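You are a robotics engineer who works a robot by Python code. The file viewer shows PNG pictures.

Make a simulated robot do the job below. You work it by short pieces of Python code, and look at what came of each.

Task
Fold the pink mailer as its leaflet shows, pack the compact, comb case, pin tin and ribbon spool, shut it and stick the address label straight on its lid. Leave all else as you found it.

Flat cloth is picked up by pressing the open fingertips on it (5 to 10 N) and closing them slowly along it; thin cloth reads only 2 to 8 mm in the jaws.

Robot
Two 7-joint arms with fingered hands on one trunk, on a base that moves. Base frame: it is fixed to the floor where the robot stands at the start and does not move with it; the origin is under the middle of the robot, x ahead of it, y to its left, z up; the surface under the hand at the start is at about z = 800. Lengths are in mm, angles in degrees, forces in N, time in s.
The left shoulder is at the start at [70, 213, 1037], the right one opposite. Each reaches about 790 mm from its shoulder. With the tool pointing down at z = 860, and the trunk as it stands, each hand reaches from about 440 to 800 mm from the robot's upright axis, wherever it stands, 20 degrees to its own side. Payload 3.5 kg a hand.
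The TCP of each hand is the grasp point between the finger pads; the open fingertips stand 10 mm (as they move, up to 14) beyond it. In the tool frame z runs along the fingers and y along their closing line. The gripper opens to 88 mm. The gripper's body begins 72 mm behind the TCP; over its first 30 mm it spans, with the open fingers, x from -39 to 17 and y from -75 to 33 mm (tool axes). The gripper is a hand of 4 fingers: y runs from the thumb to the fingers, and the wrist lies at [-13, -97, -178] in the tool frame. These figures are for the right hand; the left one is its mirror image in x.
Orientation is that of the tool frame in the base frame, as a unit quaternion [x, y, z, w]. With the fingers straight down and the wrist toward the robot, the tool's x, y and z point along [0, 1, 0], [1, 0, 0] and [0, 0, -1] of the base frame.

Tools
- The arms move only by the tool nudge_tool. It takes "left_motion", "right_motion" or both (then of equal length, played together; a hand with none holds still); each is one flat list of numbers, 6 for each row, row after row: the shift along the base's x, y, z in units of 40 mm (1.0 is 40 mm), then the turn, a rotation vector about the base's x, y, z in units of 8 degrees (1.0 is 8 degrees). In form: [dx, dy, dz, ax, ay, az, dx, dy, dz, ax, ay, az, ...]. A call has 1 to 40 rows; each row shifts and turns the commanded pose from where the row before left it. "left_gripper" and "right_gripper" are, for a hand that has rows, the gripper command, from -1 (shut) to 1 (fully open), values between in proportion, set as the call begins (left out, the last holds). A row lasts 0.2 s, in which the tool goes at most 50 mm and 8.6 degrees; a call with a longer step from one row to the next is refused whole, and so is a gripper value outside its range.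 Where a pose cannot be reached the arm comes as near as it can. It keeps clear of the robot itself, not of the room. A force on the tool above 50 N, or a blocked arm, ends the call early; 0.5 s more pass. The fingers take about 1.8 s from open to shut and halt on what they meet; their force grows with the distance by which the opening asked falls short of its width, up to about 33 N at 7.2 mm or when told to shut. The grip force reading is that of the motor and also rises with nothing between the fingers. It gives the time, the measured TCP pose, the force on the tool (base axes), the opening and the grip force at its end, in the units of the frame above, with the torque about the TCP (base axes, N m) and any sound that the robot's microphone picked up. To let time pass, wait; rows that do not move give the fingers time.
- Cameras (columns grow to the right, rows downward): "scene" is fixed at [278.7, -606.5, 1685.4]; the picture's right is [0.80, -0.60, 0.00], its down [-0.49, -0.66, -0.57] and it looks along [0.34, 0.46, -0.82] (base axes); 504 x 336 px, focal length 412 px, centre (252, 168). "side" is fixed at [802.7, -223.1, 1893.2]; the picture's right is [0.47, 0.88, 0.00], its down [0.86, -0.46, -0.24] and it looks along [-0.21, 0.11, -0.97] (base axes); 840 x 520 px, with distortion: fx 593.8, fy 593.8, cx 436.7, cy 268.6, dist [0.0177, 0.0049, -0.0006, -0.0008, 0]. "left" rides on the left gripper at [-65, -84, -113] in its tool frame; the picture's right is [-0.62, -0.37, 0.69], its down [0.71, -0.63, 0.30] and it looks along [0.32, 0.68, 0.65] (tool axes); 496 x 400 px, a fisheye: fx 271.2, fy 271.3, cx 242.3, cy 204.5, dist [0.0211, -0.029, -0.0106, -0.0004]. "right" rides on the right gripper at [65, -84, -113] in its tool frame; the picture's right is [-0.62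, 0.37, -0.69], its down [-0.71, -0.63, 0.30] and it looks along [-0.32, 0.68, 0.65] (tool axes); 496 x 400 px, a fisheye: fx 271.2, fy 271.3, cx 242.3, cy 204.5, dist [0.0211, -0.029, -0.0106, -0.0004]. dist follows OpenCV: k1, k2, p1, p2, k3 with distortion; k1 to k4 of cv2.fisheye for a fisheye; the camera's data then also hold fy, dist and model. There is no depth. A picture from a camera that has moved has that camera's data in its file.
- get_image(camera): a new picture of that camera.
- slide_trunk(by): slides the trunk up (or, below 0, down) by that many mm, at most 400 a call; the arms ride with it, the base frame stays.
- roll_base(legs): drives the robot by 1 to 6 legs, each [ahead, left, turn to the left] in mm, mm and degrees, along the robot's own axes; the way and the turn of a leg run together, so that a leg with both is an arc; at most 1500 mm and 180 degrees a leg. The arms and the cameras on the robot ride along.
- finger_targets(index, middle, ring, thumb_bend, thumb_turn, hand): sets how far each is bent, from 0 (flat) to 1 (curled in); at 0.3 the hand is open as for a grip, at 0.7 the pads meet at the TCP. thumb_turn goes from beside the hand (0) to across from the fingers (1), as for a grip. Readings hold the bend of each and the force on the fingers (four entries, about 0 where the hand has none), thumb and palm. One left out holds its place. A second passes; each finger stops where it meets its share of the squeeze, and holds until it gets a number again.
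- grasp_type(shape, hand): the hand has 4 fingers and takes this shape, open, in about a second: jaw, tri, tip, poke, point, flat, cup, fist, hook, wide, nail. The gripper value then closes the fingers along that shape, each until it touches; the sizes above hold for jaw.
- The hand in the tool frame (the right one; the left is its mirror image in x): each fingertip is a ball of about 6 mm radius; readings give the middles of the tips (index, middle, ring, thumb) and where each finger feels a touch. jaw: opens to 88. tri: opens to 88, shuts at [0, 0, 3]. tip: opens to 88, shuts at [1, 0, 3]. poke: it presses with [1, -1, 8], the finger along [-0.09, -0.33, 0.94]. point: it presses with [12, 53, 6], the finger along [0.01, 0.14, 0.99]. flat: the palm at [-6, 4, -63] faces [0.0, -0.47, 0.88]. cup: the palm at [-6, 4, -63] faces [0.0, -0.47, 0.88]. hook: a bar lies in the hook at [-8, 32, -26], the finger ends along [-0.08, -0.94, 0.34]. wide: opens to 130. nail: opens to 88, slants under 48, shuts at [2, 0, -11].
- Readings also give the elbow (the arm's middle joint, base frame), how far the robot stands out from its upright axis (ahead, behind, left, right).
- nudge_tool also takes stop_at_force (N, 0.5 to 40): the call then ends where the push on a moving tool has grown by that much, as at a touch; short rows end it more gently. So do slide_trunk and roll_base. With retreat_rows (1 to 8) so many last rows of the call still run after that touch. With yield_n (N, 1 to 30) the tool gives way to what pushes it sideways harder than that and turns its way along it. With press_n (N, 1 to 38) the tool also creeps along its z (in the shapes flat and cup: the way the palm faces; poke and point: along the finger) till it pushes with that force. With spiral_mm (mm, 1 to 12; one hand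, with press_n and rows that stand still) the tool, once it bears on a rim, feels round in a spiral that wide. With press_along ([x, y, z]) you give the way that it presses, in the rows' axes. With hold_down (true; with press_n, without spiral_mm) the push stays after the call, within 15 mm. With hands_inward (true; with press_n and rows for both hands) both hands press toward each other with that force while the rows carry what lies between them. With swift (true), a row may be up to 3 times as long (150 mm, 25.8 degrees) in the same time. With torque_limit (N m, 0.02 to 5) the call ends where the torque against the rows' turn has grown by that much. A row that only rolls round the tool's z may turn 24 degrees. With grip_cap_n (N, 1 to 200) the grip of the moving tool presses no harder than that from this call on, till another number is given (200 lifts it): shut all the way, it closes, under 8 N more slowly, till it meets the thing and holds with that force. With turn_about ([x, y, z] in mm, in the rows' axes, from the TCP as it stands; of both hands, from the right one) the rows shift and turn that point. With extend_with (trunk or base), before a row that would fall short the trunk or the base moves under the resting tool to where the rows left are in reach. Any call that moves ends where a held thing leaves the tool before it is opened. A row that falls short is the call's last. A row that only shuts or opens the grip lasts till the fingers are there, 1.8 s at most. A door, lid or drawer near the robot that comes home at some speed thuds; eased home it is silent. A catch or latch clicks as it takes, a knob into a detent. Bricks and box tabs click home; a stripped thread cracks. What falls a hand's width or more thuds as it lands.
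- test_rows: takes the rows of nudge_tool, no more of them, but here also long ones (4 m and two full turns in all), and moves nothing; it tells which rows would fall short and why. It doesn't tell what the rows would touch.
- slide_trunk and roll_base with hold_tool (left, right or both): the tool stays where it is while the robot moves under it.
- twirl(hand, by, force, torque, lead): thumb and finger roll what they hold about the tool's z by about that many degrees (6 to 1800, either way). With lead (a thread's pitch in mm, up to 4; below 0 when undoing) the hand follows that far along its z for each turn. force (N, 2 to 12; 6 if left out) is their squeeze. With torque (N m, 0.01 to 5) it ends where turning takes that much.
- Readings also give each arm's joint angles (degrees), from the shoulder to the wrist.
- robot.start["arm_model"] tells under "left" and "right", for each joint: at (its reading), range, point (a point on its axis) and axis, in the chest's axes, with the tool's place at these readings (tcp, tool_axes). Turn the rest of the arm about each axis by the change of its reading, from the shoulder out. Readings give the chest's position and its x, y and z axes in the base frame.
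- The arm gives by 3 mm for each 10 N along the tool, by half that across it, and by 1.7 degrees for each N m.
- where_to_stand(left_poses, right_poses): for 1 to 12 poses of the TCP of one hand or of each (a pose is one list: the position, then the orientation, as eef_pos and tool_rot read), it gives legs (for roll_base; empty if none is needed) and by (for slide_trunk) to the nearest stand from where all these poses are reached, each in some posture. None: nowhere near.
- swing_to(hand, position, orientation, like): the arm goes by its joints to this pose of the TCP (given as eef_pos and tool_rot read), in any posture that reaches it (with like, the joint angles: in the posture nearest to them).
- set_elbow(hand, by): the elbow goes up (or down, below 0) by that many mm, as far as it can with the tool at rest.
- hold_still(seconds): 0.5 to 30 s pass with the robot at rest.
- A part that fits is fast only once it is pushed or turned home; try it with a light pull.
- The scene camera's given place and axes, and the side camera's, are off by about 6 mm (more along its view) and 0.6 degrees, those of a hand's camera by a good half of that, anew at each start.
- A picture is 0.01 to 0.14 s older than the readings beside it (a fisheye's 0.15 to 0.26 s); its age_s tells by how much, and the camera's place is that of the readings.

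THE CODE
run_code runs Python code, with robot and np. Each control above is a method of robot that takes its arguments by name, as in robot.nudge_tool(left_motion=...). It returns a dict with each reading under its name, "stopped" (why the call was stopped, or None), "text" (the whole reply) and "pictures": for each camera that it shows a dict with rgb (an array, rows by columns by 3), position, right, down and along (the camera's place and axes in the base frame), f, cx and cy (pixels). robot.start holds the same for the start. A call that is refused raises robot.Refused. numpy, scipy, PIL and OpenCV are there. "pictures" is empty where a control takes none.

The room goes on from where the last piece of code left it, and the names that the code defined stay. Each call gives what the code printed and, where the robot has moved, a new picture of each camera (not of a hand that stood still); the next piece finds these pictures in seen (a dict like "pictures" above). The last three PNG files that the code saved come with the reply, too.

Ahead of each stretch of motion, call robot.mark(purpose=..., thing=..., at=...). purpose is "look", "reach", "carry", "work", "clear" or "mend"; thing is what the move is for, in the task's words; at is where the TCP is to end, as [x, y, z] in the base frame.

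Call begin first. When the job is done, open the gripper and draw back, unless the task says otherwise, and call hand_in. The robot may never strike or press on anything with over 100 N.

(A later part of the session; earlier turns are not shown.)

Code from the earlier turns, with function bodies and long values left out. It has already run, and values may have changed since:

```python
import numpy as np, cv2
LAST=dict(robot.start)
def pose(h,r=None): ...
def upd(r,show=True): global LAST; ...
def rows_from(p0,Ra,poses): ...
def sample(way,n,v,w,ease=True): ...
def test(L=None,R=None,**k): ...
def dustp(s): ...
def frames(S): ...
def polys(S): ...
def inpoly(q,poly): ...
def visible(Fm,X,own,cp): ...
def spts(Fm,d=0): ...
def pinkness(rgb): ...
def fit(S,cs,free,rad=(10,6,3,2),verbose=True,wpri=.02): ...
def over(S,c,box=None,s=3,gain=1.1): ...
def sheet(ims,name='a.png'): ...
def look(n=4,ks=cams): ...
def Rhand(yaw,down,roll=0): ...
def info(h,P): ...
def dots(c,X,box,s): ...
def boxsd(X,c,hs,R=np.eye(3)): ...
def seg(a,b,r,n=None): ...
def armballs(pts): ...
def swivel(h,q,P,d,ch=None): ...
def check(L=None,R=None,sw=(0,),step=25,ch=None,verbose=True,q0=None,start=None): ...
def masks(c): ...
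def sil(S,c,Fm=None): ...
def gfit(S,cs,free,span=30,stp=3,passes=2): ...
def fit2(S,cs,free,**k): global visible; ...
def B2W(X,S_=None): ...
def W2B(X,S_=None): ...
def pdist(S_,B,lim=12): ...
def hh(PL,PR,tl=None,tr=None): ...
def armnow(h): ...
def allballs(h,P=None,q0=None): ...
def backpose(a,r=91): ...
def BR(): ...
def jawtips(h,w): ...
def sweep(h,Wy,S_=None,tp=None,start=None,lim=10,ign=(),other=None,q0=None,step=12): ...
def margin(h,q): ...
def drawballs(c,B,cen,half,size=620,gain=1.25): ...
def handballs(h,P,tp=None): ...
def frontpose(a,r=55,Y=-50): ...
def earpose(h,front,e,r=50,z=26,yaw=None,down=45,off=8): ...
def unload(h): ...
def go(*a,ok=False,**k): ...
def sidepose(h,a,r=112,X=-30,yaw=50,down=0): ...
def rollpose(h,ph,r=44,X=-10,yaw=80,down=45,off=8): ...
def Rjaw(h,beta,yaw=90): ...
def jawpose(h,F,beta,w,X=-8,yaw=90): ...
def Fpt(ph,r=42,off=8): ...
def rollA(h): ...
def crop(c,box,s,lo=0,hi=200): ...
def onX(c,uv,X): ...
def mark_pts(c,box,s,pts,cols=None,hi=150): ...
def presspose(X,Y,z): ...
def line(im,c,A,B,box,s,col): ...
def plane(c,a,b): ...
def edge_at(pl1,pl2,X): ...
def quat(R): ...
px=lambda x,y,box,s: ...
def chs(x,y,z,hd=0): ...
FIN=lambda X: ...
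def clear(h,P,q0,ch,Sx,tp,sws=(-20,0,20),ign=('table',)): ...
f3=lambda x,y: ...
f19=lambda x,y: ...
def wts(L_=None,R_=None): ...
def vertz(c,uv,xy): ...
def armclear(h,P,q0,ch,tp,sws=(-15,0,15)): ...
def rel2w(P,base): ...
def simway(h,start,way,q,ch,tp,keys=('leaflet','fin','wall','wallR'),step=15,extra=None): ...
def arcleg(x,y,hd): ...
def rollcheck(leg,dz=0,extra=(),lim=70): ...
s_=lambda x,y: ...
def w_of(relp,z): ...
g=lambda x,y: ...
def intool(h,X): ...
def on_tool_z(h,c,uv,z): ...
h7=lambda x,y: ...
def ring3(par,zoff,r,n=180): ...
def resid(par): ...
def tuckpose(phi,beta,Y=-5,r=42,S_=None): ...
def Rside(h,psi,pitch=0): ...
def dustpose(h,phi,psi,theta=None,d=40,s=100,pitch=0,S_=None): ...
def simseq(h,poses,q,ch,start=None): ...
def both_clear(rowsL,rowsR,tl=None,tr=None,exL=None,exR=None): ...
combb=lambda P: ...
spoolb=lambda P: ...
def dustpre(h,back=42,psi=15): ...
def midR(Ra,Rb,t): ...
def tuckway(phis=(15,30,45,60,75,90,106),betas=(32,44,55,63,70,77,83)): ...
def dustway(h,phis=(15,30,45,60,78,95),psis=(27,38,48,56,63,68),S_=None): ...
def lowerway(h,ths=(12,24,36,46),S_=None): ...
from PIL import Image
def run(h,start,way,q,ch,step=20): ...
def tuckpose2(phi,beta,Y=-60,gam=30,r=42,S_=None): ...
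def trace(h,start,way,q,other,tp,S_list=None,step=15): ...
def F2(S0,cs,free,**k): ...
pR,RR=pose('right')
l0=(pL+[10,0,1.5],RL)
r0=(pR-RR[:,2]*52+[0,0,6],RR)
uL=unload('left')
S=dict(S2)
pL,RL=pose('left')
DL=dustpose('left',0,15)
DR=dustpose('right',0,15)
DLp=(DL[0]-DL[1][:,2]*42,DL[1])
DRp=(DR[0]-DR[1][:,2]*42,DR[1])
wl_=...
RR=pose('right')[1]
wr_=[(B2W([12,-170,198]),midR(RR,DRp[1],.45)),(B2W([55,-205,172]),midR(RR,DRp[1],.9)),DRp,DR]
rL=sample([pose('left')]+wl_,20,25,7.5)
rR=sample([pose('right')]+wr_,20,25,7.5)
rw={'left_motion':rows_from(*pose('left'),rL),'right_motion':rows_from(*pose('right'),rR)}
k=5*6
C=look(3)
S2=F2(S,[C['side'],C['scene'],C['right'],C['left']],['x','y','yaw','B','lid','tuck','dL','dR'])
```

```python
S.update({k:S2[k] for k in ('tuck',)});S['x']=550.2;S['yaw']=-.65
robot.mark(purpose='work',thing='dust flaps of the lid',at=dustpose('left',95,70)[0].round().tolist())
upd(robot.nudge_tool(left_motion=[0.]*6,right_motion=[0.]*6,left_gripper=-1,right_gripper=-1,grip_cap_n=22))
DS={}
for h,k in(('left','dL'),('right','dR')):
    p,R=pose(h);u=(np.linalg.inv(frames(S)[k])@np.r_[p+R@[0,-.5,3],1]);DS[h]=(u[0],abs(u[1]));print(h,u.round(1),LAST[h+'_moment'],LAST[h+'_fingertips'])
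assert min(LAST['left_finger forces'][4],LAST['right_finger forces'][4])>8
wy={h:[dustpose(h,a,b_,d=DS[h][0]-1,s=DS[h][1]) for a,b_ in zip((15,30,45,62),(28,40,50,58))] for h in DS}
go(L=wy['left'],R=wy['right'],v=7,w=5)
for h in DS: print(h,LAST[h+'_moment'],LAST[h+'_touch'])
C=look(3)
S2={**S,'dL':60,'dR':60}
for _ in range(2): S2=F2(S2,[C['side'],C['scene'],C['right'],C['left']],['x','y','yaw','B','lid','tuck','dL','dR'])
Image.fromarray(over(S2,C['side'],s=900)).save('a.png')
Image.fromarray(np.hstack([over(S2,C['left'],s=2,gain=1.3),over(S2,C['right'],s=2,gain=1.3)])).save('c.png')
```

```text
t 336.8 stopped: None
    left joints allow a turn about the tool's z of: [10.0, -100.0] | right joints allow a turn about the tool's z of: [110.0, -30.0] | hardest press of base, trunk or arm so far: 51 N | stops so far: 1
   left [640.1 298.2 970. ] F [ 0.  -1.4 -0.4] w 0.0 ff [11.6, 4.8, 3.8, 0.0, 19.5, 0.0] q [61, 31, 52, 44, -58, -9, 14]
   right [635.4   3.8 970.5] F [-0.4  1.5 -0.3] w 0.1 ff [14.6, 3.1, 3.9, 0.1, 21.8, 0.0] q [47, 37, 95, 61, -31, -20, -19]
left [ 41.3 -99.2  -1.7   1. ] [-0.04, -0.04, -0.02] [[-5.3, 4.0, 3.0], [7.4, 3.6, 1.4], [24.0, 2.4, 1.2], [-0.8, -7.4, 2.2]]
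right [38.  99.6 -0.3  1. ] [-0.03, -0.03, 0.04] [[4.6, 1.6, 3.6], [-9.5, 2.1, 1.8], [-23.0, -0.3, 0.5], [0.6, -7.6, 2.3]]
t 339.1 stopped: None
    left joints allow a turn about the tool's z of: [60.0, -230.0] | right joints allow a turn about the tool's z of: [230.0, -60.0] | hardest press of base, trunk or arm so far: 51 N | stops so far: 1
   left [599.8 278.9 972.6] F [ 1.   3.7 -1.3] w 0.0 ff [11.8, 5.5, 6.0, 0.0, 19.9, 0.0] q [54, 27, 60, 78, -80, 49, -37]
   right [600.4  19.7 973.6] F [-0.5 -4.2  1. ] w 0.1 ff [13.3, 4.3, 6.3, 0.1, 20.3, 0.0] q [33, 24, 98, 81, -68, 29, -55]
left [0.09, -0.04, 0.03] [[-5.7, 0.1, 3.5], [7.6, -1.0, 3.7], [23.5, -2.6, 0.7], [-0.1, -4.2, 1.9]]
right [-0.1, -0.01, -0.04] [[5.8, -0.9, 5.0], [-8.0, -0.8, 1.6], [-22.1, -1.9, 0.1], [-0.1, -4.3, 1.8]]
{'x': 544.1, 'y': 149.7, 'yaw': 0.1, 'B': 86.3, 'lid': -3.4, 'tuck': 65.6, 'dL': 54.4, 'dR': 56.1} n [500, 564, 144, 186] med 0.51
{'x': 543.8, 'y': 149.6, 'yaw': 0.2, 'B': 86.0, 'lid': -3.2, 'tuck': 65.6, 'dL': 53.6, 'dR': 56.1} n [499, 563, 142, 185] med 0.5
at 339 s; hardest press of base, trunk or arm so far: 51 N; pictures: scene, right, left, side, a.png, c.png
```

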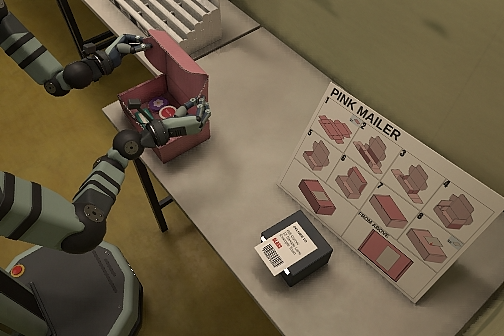

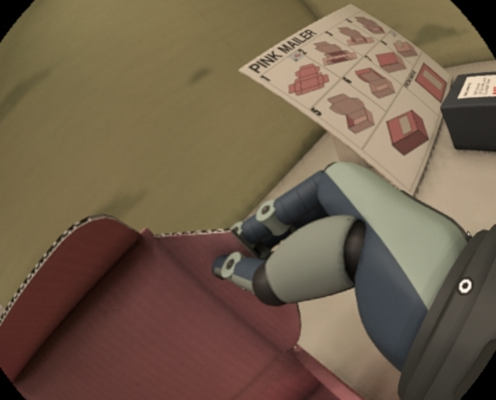

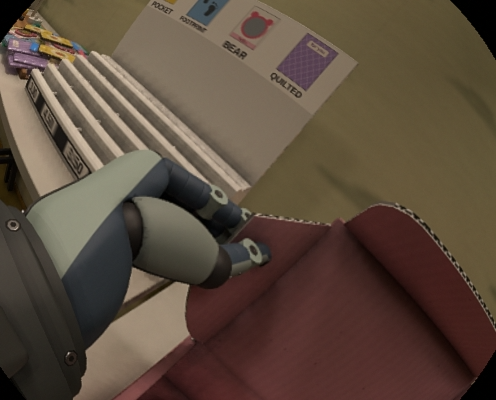

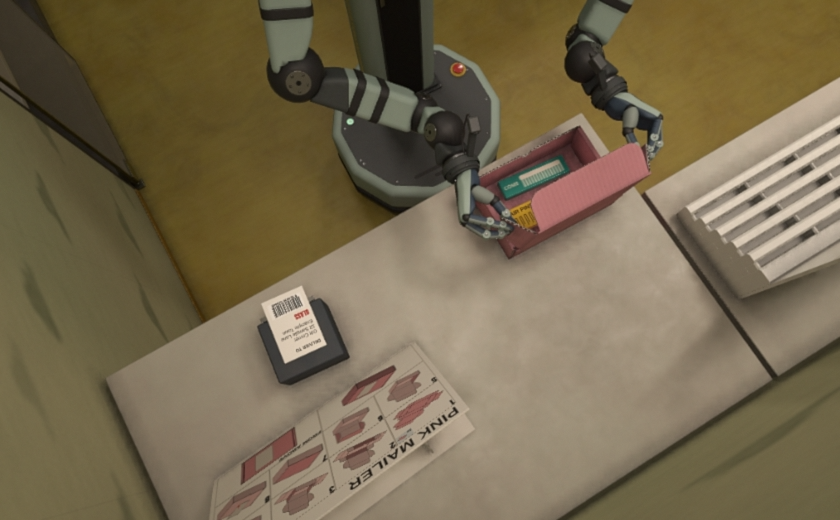

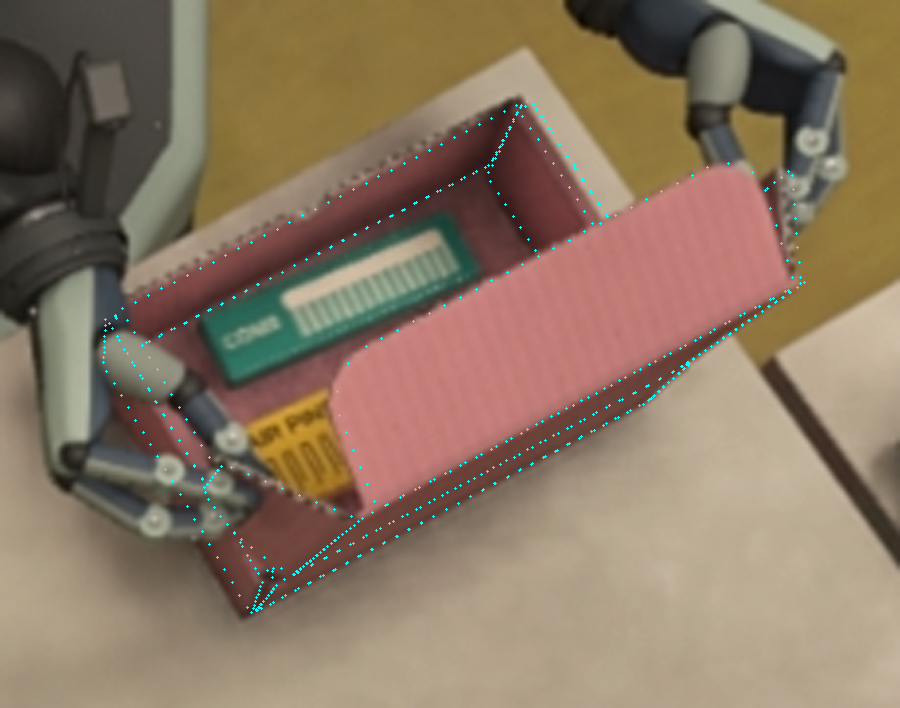

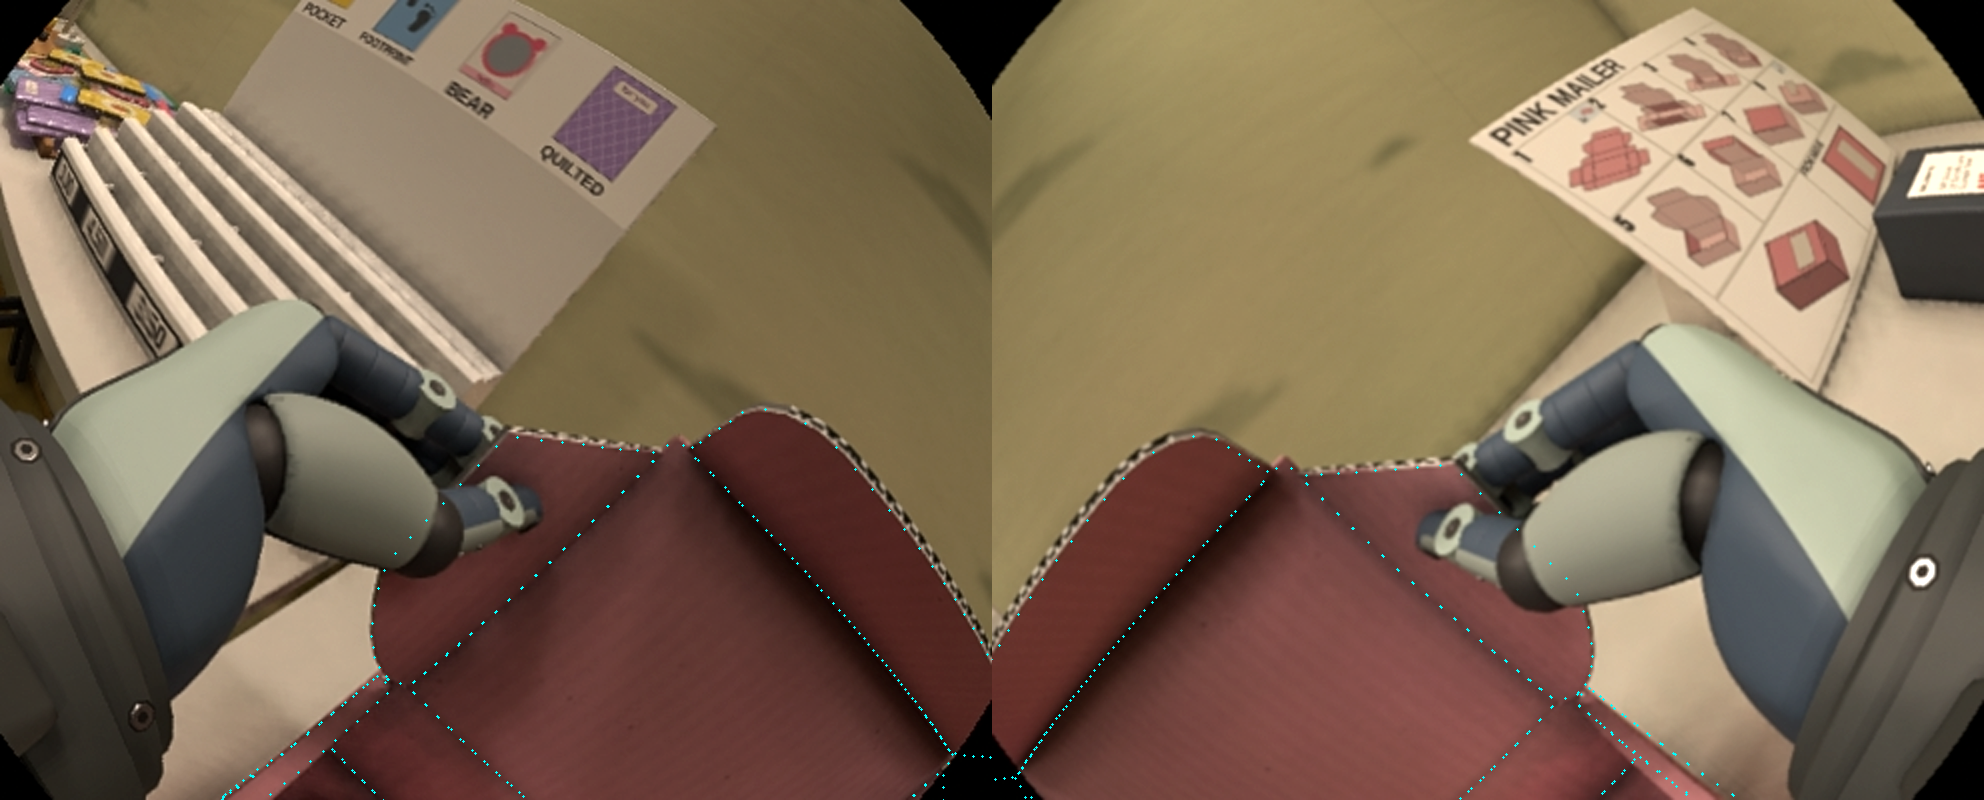

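```python
S=dict(S2)
def pin(h,S_):
    p,R=pose(h);return (np.linalg.inv(frames(S_)['dL' if h=='left' else 'dR'])@np.r_[p+R@[0,-.5,3],1])[:3]
def dpose(h,u,phi,psi,S_,pitch=0,**k):
    kk='dL' if h=='left' else 'dR';S_={**S_,kk:phi,**k};F=frames(S_)[kk];P=F[:3,:3]@u+F[:3,3];R=Rside(h,psi,pitch)
    return (P-R@np.array([0,-.5,3.]),R)
U={h:pin(h,S) for h in DS};print(U)
wy={h:[dpose(h,U[h],a,b_,S,lid=l_) for a,b_,l_ in zip((68,82,96),(64,70,76),(-2.5,-2,-1))] for h in DS}
for h in DS: print([p.round(1) for p,_ in wy[h]]);sweep(h,wy[h],S_={**S,'dL':96,'dR':96},tp=jawtips(h,1),lim=15,ign=('dL','dR'))
test(L=wy['left'],R=wy['right'],v=7,w=4)
n=6;print(both_clear(sample([pose('left')]+wy['left'],n,7,4),sample([pose('right')]+wy['right'],n,7,4)))
```

```text
{'left': array([ 38.7, -98.1,   0.4]), 'right': array([39.4, 99.1, -1.9])}
[array([593.9, 270.1, 972.9]), array([590.5, 260.7, 972.9]), array([588.5, 251. , 972.4])]
left q [26, 6, 112, 69, -82, 24, -73] {}
[array([594.9,  26.9, 973.8]), array([590.9,  36.4, 973.9]), array([588.3,  46.2, 973.5])]
right q [26, 2, 112, 67, -82, 23, -73] {}
6 rows: every row is in reach
left fingertips at the last pose, as now bent (base frame): [[593.0, 249.0, 978.0], [592.0, 248.0, 965.0], [589.0, 248.0, 950.0], [589.0, 240.0, 974.0]]
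right fingertips at the last pose, as now bent (base frame): [[594.0, 49.0, 980.0], [592.0, 48.0, 966.0], [590.0, 49.0, 952.0], [590.0, 57.0, 975.0]]
[186, 153, 101, 48, -8, -34]
at 339 s; hardest press of base, trunk or arm so far: 51 N; pictures: scene, side
```

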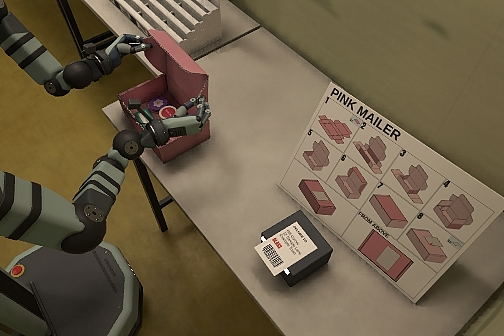

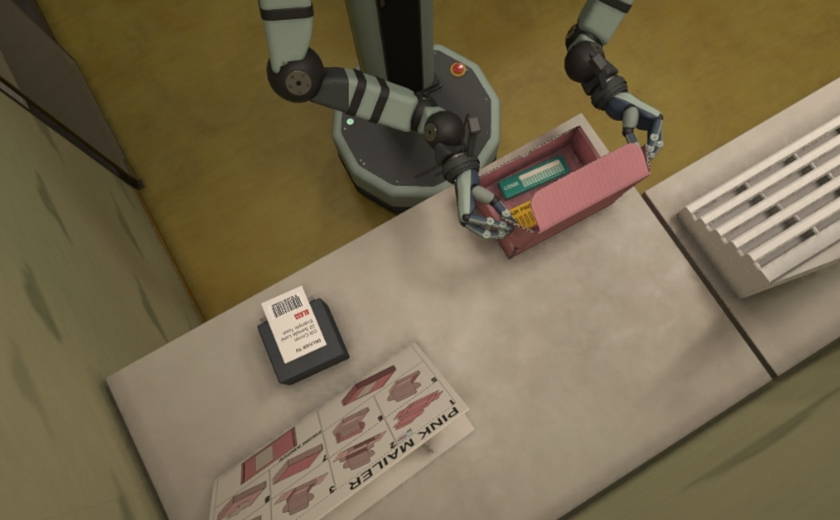

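```python
for psi in (62,64,66,68,70):
    wy={h:[dpose(h,U[h],a,b_,S,lid=l_) for a,b_,l_ in zip((68,82,95),(58+(psi-58)*.4,58+(psi-58)*.75,psi),(-2.5,-2,-1))]+[dpose(h,U[h],95,psi,S,lid=t) for t in (12,24,36,50)] for h in DS}
    print(psi,both_clear(wy['left'],wy['right'],jawtips('left',1),jawtips('right',1)),pdist({**S,'dL':95,'lid':-1},handballs('left',wy['left'][2]),3))
```

```text
62 [179, 152, 127, 118, 113, 110, 109] {'dL': (-7, 38, [38, -91, -1])}
64 [175, 141, 106, 96, 91, 87, 87] {'dL': (-7, 38, [38, -91, -1])}
66 [169, 126, 83, 74, 68, 65, 64] {'dL': (-7, 38, [38, -91, -1])}
68 [163, 109, 60, 50, 45, 42, 41] {'dL': (-7, 38, [38, -91, -1])}
70 [157, 92, 38, 26, 22, 20, 19] {'dL': (-7, 38, [38, -91, -1])}
at 339 s; hardest press of base, trunk or arm so far: 51 N; pictures: none, as the robot has not moved
```

```python
wy={h:[dpose(h,U[h],a,b_,S,lid=l_) for a,b_,l_ in zip((68,82,96),(62,65,67),(-2.5,-2,-1))] for h in DS}
go(L=wy['left'],R=wy['right'],v=7,w=4,grip_cap_n=14)
for h in DS: print(h,LAST[h+'_moment'],LAST[h+'_touch'],LAST[h+'_fingertips'])
C=look(3)
S2={**S,'dL':90,'dR':90}
for _ in range(2): S2=F2(S2,[C['side'],C['scene'],C['right'],C['left']],['x','y','yaw','B','lid','tuck','dL','dR'])
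print({h:pin(h,S2).round(1) for h in DS})
Image.fromarray(over(S2,C['side'],s=900)).save('a.png')
Image.fromarray(over(S2,C['scene'],s=900)).save('b.png')
Image.fromarray(np.hstack([over(S2,C['left'],s=2,gain=1.5),over(S2,C['right'],s=2,gain=1.5)])).save('c.png')
```

```text
t 340.8 stopped: None
    left joints allow a turn about the tool's z of: [130.0, -230.0] | right joints allow a turn about the tool's z of: [70.0, -130.0] | hardest press of base, trunk or arm so far: 51 N | stops so far: 1
   left [589.8 253.  973.2] F [-1.1 11.   1.6] w 0.0 ff [12.9, 9.6, 2.6, 0.0, 14.7, 0.0] q [37, 17, 88, 74, -85, 39, -60]
   right [589.8  42.2 972.7] F [ 0.3 -9.5 -0.3] w 0.1 ff [18.8, 3.2, 5.9, 0.1, 17.3, 0.0] q [28, 12, 105, 76, -77, 27, -68]
left [0.13, -0.05, 0.32] [[-3.0, 1.6, 4.5], [12.1, 2.5, 9.2], [24.2, 1.7, 2.4], [0.2, -5.3, -4.4]] [[-2.8, 4.4, 3.7], [9.7, 5.2, 4.3], [23.1, 4.3, -1.0], [0.8, -6.3, 2.7]]
right [-0.02, 0.07, -0.32] [[9.2, 0.0, 3.7], [-10.9, 0.0, 6.3], [-25.3, -1.5, 3.0], [1.4, -10.7, -15.5]] [[9.0, 1.4, 2.9], [-10.3, 4.1, 2.2], [-23.7, 2.1, 0.2], [2.1, -9.2, 1.9]]
{'x': 544.1, 'y': 151.0, 'yaw': -0.2, 'B': 85.6, 'lid': -0.2, 'tuck': 64.6, 'dL': 91.0, 'dR': 90.0} n [512, 579, 186, 199] med 0.51
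{'x': 544.0, 'y': 151.2, 'yaw': -0.2, 'B': 85.6, 'lid': -0.4, 'tuck': 64.6, 'dL': 91.3, 'dR': 89.8} n [511, 575, 187, 204] med 0.5
{'left': array([ 38.6, -99.1,   3.2]), 'right': array([37.7, 98.6, -2.6])}
at 341 s; hardest press of base, trunk or arm so far: 51 N; pictures: scene, right, left, side, a.png, b.png, c.png
```

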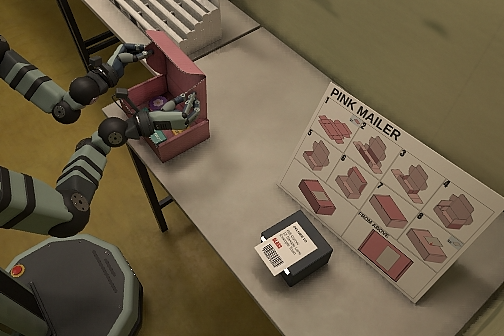

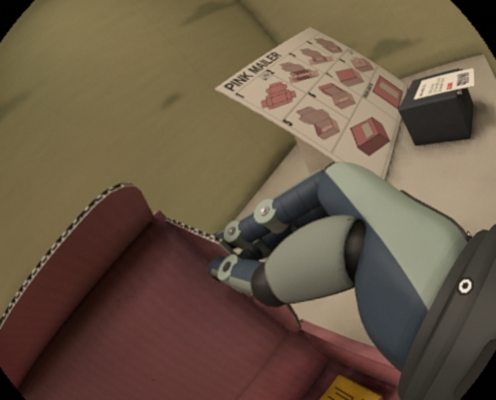

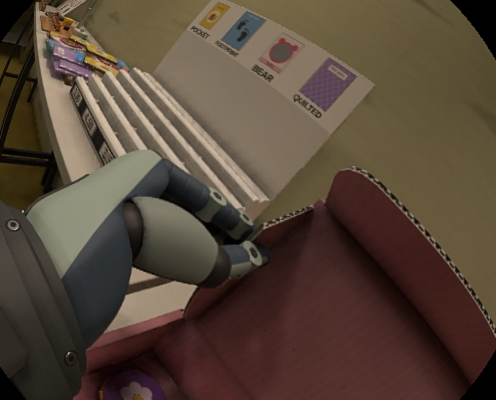

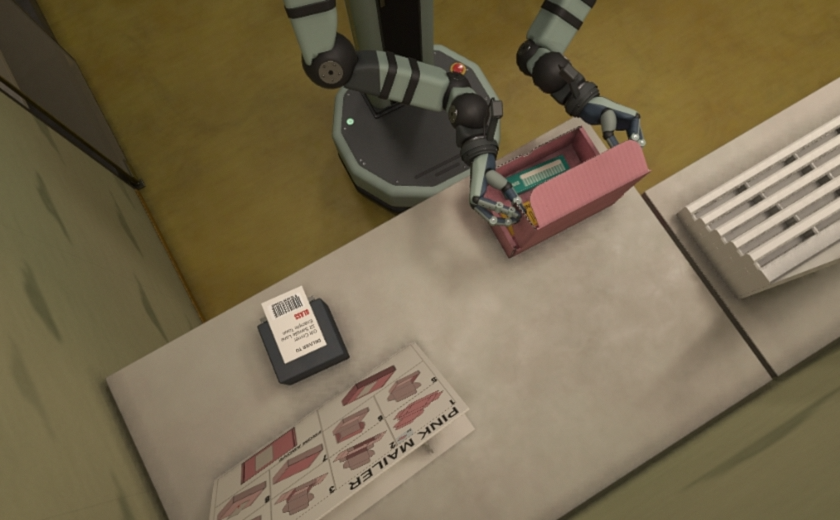

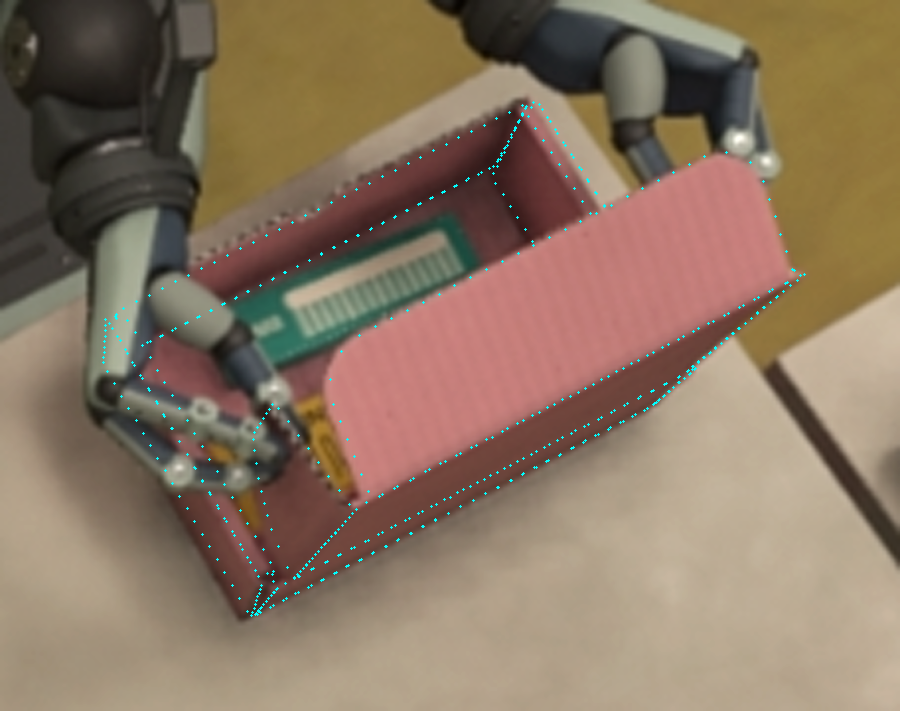

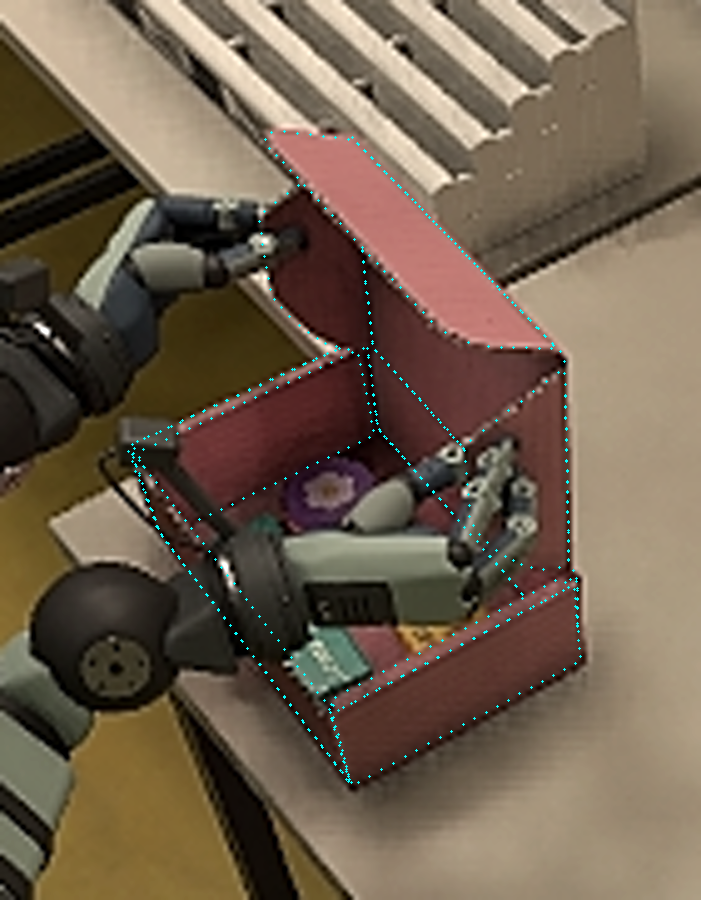

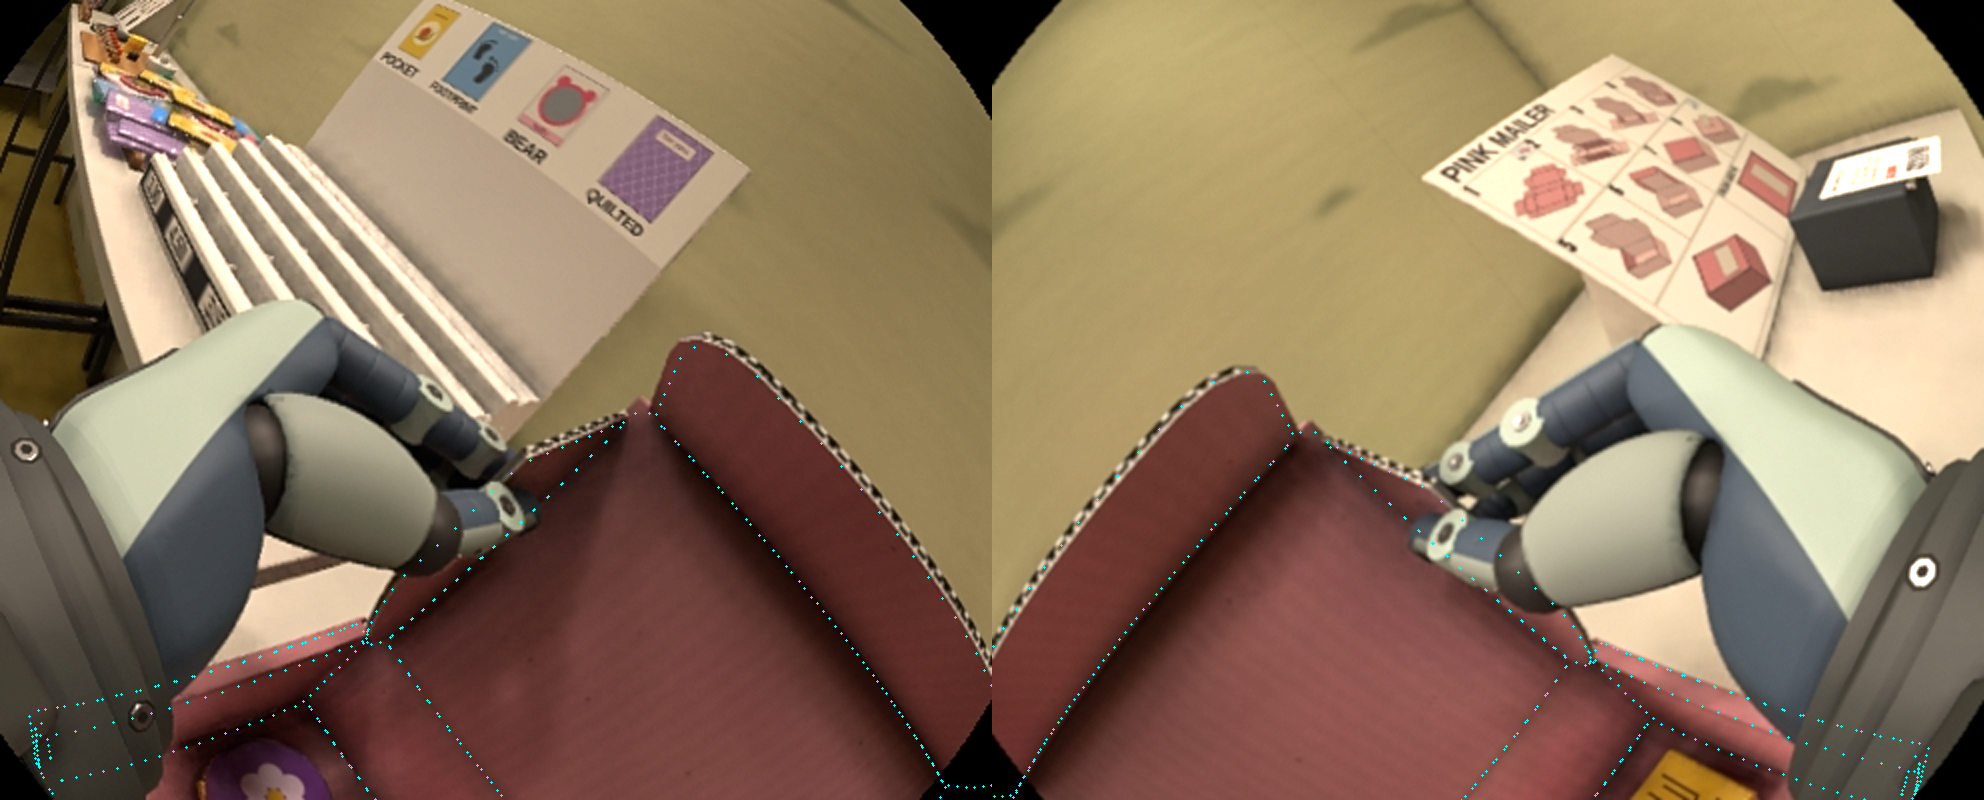

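```python
S=dict(S2);U={h:pin(h,S) for h in DS}
wy={h:[dpose(h,U[h],a,67,S,lid=t) for a,t in ((95,1),(95,10),(95,20),(95,30))] for h in DS}
for h in DS: print([p.round(1) for p,_ in wy[h]])
robot.mark(purpose='work',thing='lid of the mailer',at=dpose('left',U['left'],95,67,S,lid=50)[0].round().tolist())
go(L=wy['left'],R=wy['right'],v=8,w=4,grip_cap_n=9,stop_at_force=12)
for h in DS: print(h,LAST[h+'_moment'],LAST[h+'_touch'],LAST[h+'_fingertips'])
C=look(3)
S2={**S,'dL':94,'dR':94,'lid':28}
for _ in range(2): S2=F2(S2,[C['side'],C['scene'],C['right'],C['left']],['x','y','yaw','B','lid','tuck','dL','dR'])
print({h:pin(h,S2).round(1) for h in DS})
Image.fromarray(over(S2,C['side'],s=900)).save('a.png')
Image.fromarray(over(S2,C['scene'],s=900)).save('b.png')
Image.fromarray(np.hstack([over(S2,C['left'],s=2,gain=1.5),over(S2,C['right'],s=2,gain=1.5)])).save('c.png')
```

```text
[array([587.8, 250.6, 972.5]), array([572.3, 250.7, 966.2]), array([556.6, 250.7, 956.5]), array([542.8, 250.8, 944.2])]
[array([587.3,  45.6, 972. ]), array([572. ,  45.7, 965.8]), array([556.3,  45.7, 956.1]), array([542.5,  45.8, 943.9])]
t 343.7 stopped: None
    left joints allow a turn about the tool's z of: [170.0, -230.0] | right joints allow a turn about the tool's z of: [70.0, -170.0] | hardest press of base, trunk or arm so far: 51 N | stops so far: 1
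   left [542.1 252.8 946.7] F [0.2 7.1 3.9] w 0.8 ff [11.3, 5.7, 0.5, 0.0, 10.2, 0.0] q [23, 16, 101, 80, -82, 24, -66]
   right [541.   48.2 947.7] F [-0.4 -7.6  4.7] w 1.3 ff [15.1, 3.6, 0.6, 0.0, 12.2, 0.0] q [14, 10, 116, 80, -73, 12, -74]
left [0.07, -0.16, 0.28] [[-4.4, 3.6, 5.9], [11.6, 3.6, 8.3], [23.5, -0.2, 1.8], [0.1, -11.0, -11.6]] [[-5.5, 5.5, 3.5], [10.0, 6.9, 5.0], [23.5, 4.2, 0.2], [0.8, -9.3, 1.8]]
right [0.0, -0.15, -0.27] [[4.2, 1.4, 5.4], [-10.9, 2.3, 7.2], [-22.5, -0.7, 2.3], [-0.3, -11.1, -12.0]] [[3.6, 4.6, 3.9], [-9.0, 4.8, 1.5], [-22.9, 3.0, -0.2], [0.3, -9.0, 2.1]]
{'x': 541.2, 'y': 151.4, 'yaw': -0.5, 'B': 87.0, 'lid': 24.4, 'tuck': 68.3, 'dL': 97.4, 'dR': 95.5} n [423, 472, 186, 211] med 0.55
{'x': 541.1, 'y': 151.4, 'yaw': -0.5, 'B': 87.0, 'lid': 24.4, 'tuck': 66.5, 'dL': 97.4, 'dR': 95.5} n [427, 472, 189, 213] med 0.53
{'left': array([ 41.6, -97.1,  -0.6]), 'right': array([40.4, 97.8, -1. ])}
at 344 s; hardest press of base, trunk or arm so far: 51 N; pictures: scene, right, left, side, a.png, b.png, c.png
```

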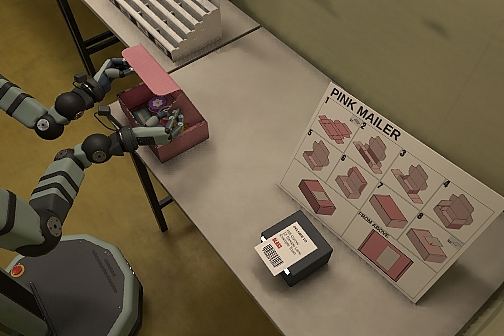

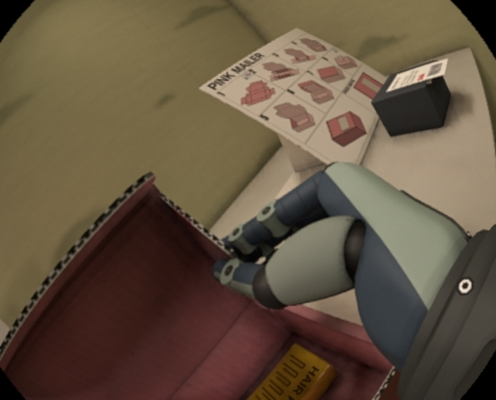

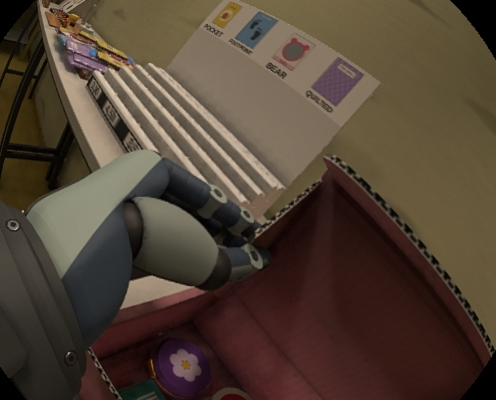

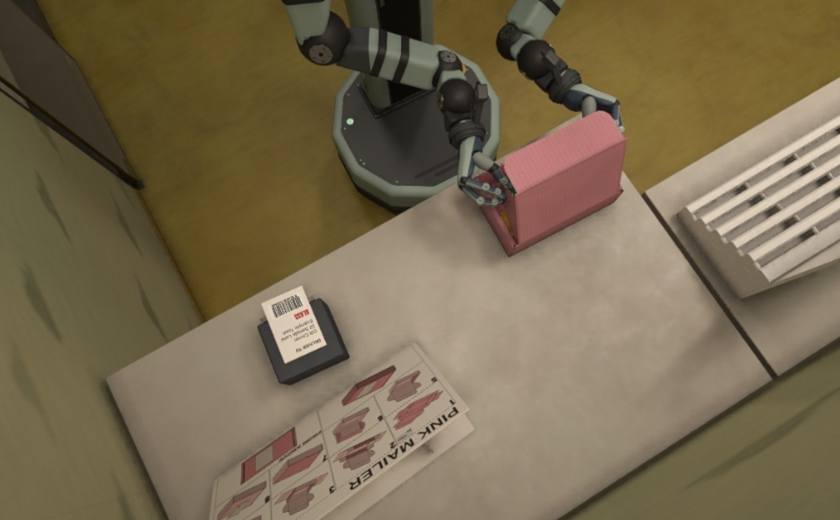

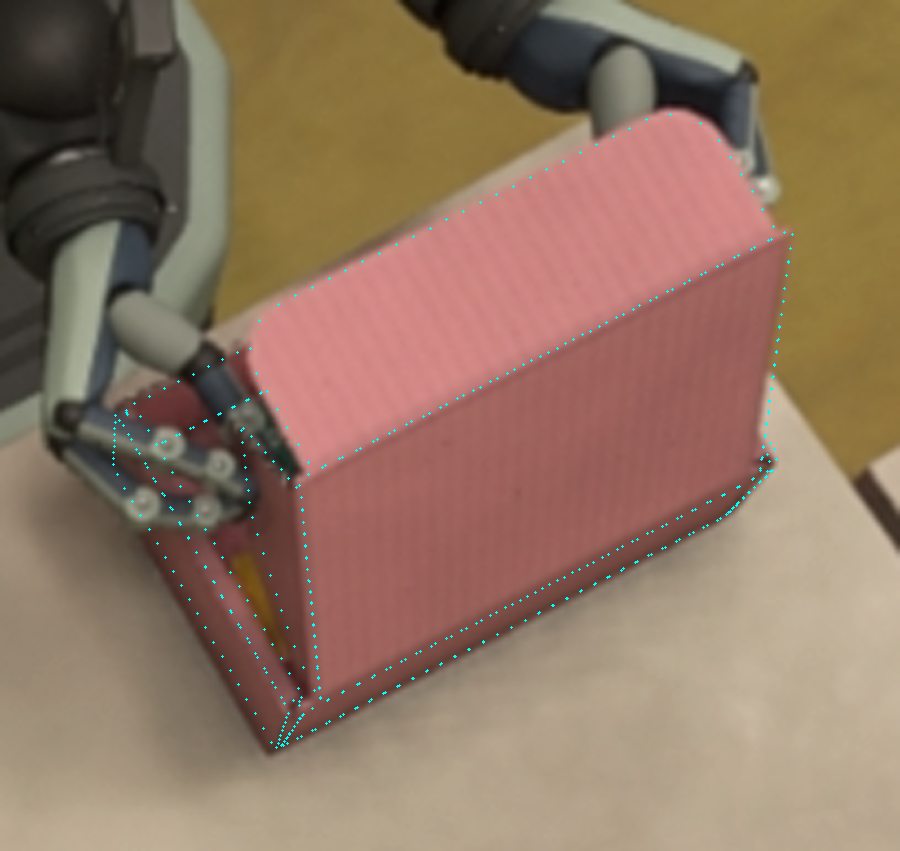

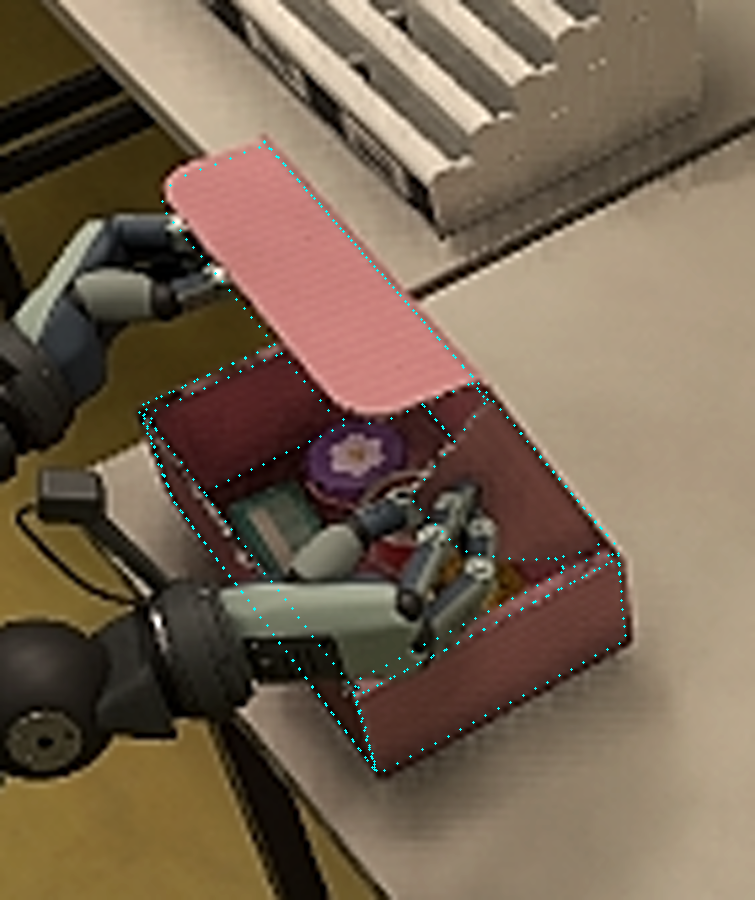

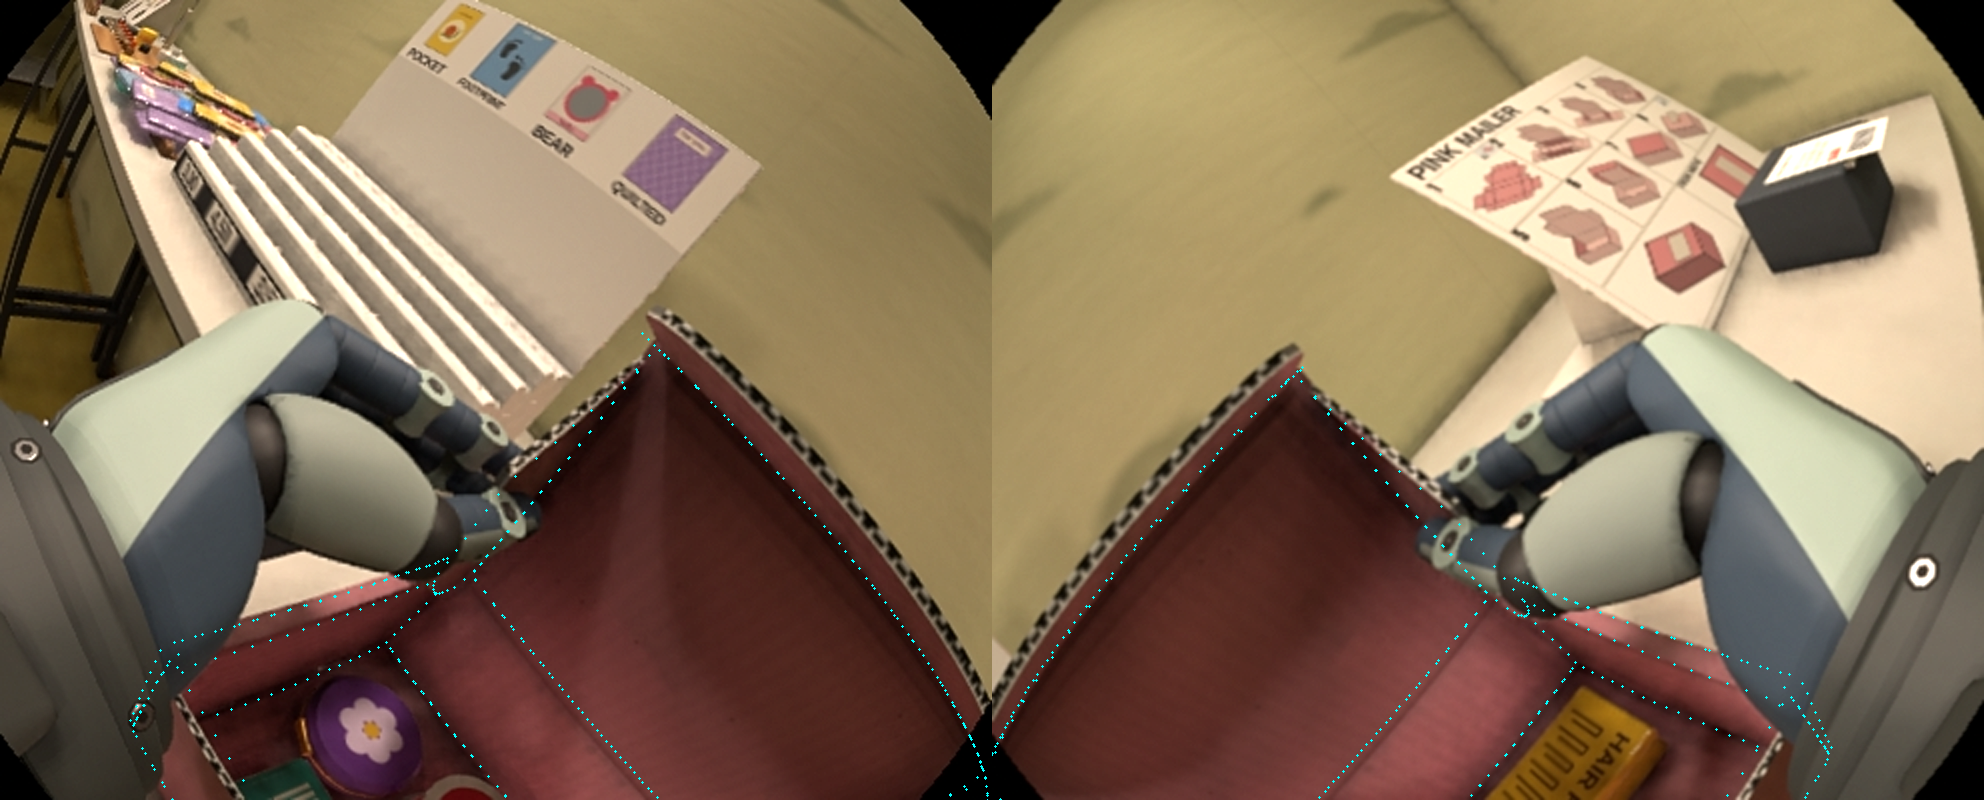

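```python
S=dict(S2);U={h:pin(h,S) for h in DS}
for t in (46,49,52,55):
    for h,k in(('left','dL'),('right','dR')):
        P=dpose(h,U[h],94,67,S,lid=t);S3={**S,'lid':t,'dL':94,'dR':94}
        d=pdist(S3,handballs(h,P),12);d.pop(k,None);print(t,h,W2B(P[0]).round(),d)
wy={h:[dpose(h,U[h],94.5,67,S,lid=t) for t in (33,42,51)] for h in DS}
test(L=wy['left'],R=wy['right'],v=8,w=4)
print(both_clear(wy['left'],wy['right']))
```

```text
46 left [-23. 104. 110.] {'oL': (11, 45, [86, 28, -2]), 'sL': (10, 45, [-2, 28, -19])}
46 right [ -22. -104.  111.] {}
49 left [-25. 104. 105.] {'oL': (6, 45, [81, 30, -3]), 'sL': (5, 45, [-3, 30, -14]), 'iL': (7, 47, [-14, 23, -1])}
49 right [ -24. -104.  106.] {'oR': (8, 45, [83, -30, -1]), 'sR': (7, 45, [-1, -30, -16]), 'iR': (9, 46, [-16, -27, 3])}
52 left [-27. 104. 100.] {'eFL': (7, 46, [44, 76, -3]), 'oL': (1, 45, [76, 32, -3]), 'sL': (0, 45, [-3, 32, -9]), 'iL': (2, 47, [-9, 25, -1])}
52 right [ -26. -104.  101.] {'eFR': (9, 45, [40, -78, -7]), 'oR': (3, 45, [77, -32, -1]), 'sR': (2, 45, [-1, -32, -10]), 'iR': (4, 47, [-11, -25, -3])}
55 left [-28. 104.  94.] {'eFL': (2, 46, [43, 71, -3]), 'oL': (-4, 45, [70, 33, -3]), 'sL': (-5, 46, [3, 30, -3]), 'iL': (-3, 47, [-4, 26, -1])}
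55 right [ -28. -104.   96.] {'eFR': (3, 46, [42, -73, -1]), 'oR': (-3, 45, [72, -34, -1]), 'sR': (-3, 45, [-1, -34, -5]), 'iR': (-1, 47, [-5, -27, -2])}
8 rows: every row is in reach
left fingertips at the last pose, as now bent (base frame): [[522.0, 251.0, 907.0], [523.0, 252.0, 892.0], [518.0, 251.0, 880.0], [514.0, 238.0, 902.0]]
right fingertips at the last pose, as now bent (base frame): [[521.0, 50.0, 909.0], [520.0, 48.0, 896.0], [517.0, 49.0, 882.0], [514.0, 61.0, 905.0]]
[49, 48, 48]
at 344 s; hardest press of base, trunk or arm so far: 51 N; pictures: scene, side
```

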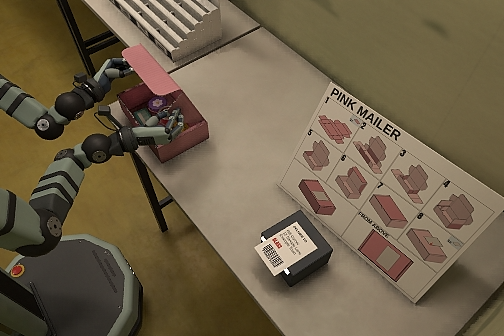

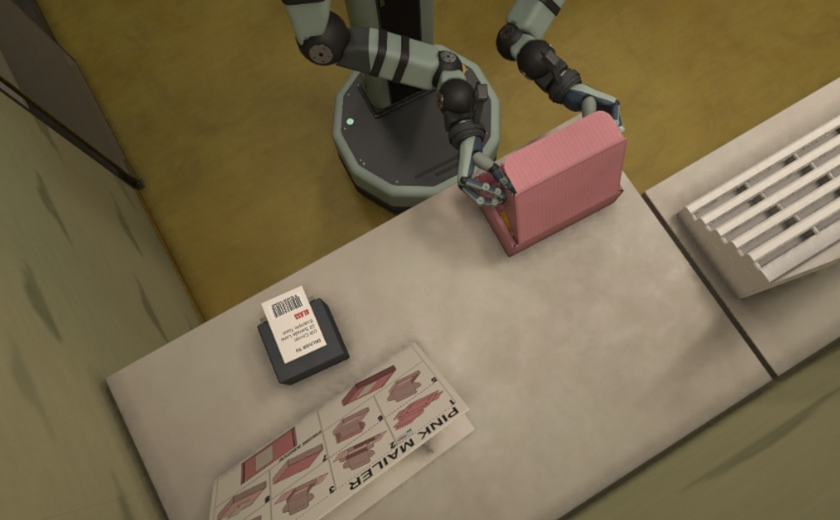

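```python
wy={h:[dpose(h,U[h],94.5,67,S,lid=t) for t in (33,42,49.5)] for h in DS}
go(L=wy['left'],R=wy['right'],v=8,w=4,stop_at_force=10)
for h in DS: print(h,LAST[h+'_moment'],LAST[h+'_touch'],LAST[h+'_fingertips'])
C=look(3)
S2={**S,'dL':94,'dR':94,'lid':48}
for _ in range(2): S2=F2(S2,[C['side'],C['scene'],C['right'],C['left']],['x','y','yaw','B','lid','tuck','dL','dR'])
print({h:pin(h,S2).round(1) for h in DS})
Image.fromarray(over(S2,C['side'],s=900)).save('a.png')
Image.fromarray(over(S2,C['scene'],s=900)).save('b.png')
Image.fromarray(np.hstack([over(S2,C['left'],s=2,gain=1.7),over(S2,C['right'],s=2,gain=1.7)])).save('c.png')
```

```text
t 346.1 stopped: None
    left joints allow a turn about the tool's z of: [130.0, -240.0] | right joints allow a turn about the tool's z of: [80.0, -50.0] | hardest press of base, trunk or arm so far: 51 N | stops so far: 1
   left [516.9 251.9 906.9] F [1.4 4.7 3.5] w 0.0 ff [8.6, 5.4, 0.0, 0.0, 10.6, 0.0] q [12, 13, 112, 76, -75, 11, -66]
   right [515.6  48.4 907.7] F [ 0.3 -4.8  2.9] w 0.2 ff [12.0, 3.7, 0.1, 0.0, 12.3, 0.0] q [11, 8, 115, 74, -75, 8, -69]
left [0.01, -0.13, 0.24] [[-5.2, 2.6, 5.9], [6.9, 3.7, 8.6], None, [-0.9, -10.3, -11.1]] [[-5.5, 5.5, 3.5], [9.9, 4.7, 2.8], [23.5, 4.2, 0.2], [-1.2, -8.6, 2.9]]
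right [0.0, -0.15, -0.3] [[5.2, 1.6, 4.7], [-8.9, 2.6, 7.0], None, [-0.3, -11.0, -11.4]] [[3.6, 4.6, 3.9], [-10.7, 4.5, 2.3], [-23.1, 1.3, -0.2], [0.4, -10.2, 2.7]]
{'x': 539.1, 'y': 151.2, 'yaw': -0.7, 'B': 89.9, 'lid': 42.0, 'tuck': 64.5, 'dL': 98.6, 'dR': 97.0} n [478, 475, 216, 247] med 0.61
{'x': 538.3, 'y': 151.4, 'yaw': -0.9, 'B': 89.5, 'lid': 42.4, 'tuck': 64.8, 'dL': 98.7, 'dR': 103.4} n [484, 477, 241, 251] med 0.63
{'left': array([ 46.8, -89.1,  -1.2]), 'right': array([43.9, 88.4, -7.6])}
at 346 s; hardest press of base, trunk or arm so far: 51 N; pictures: scene, right, left, side, a.png, b.png, c.png
```

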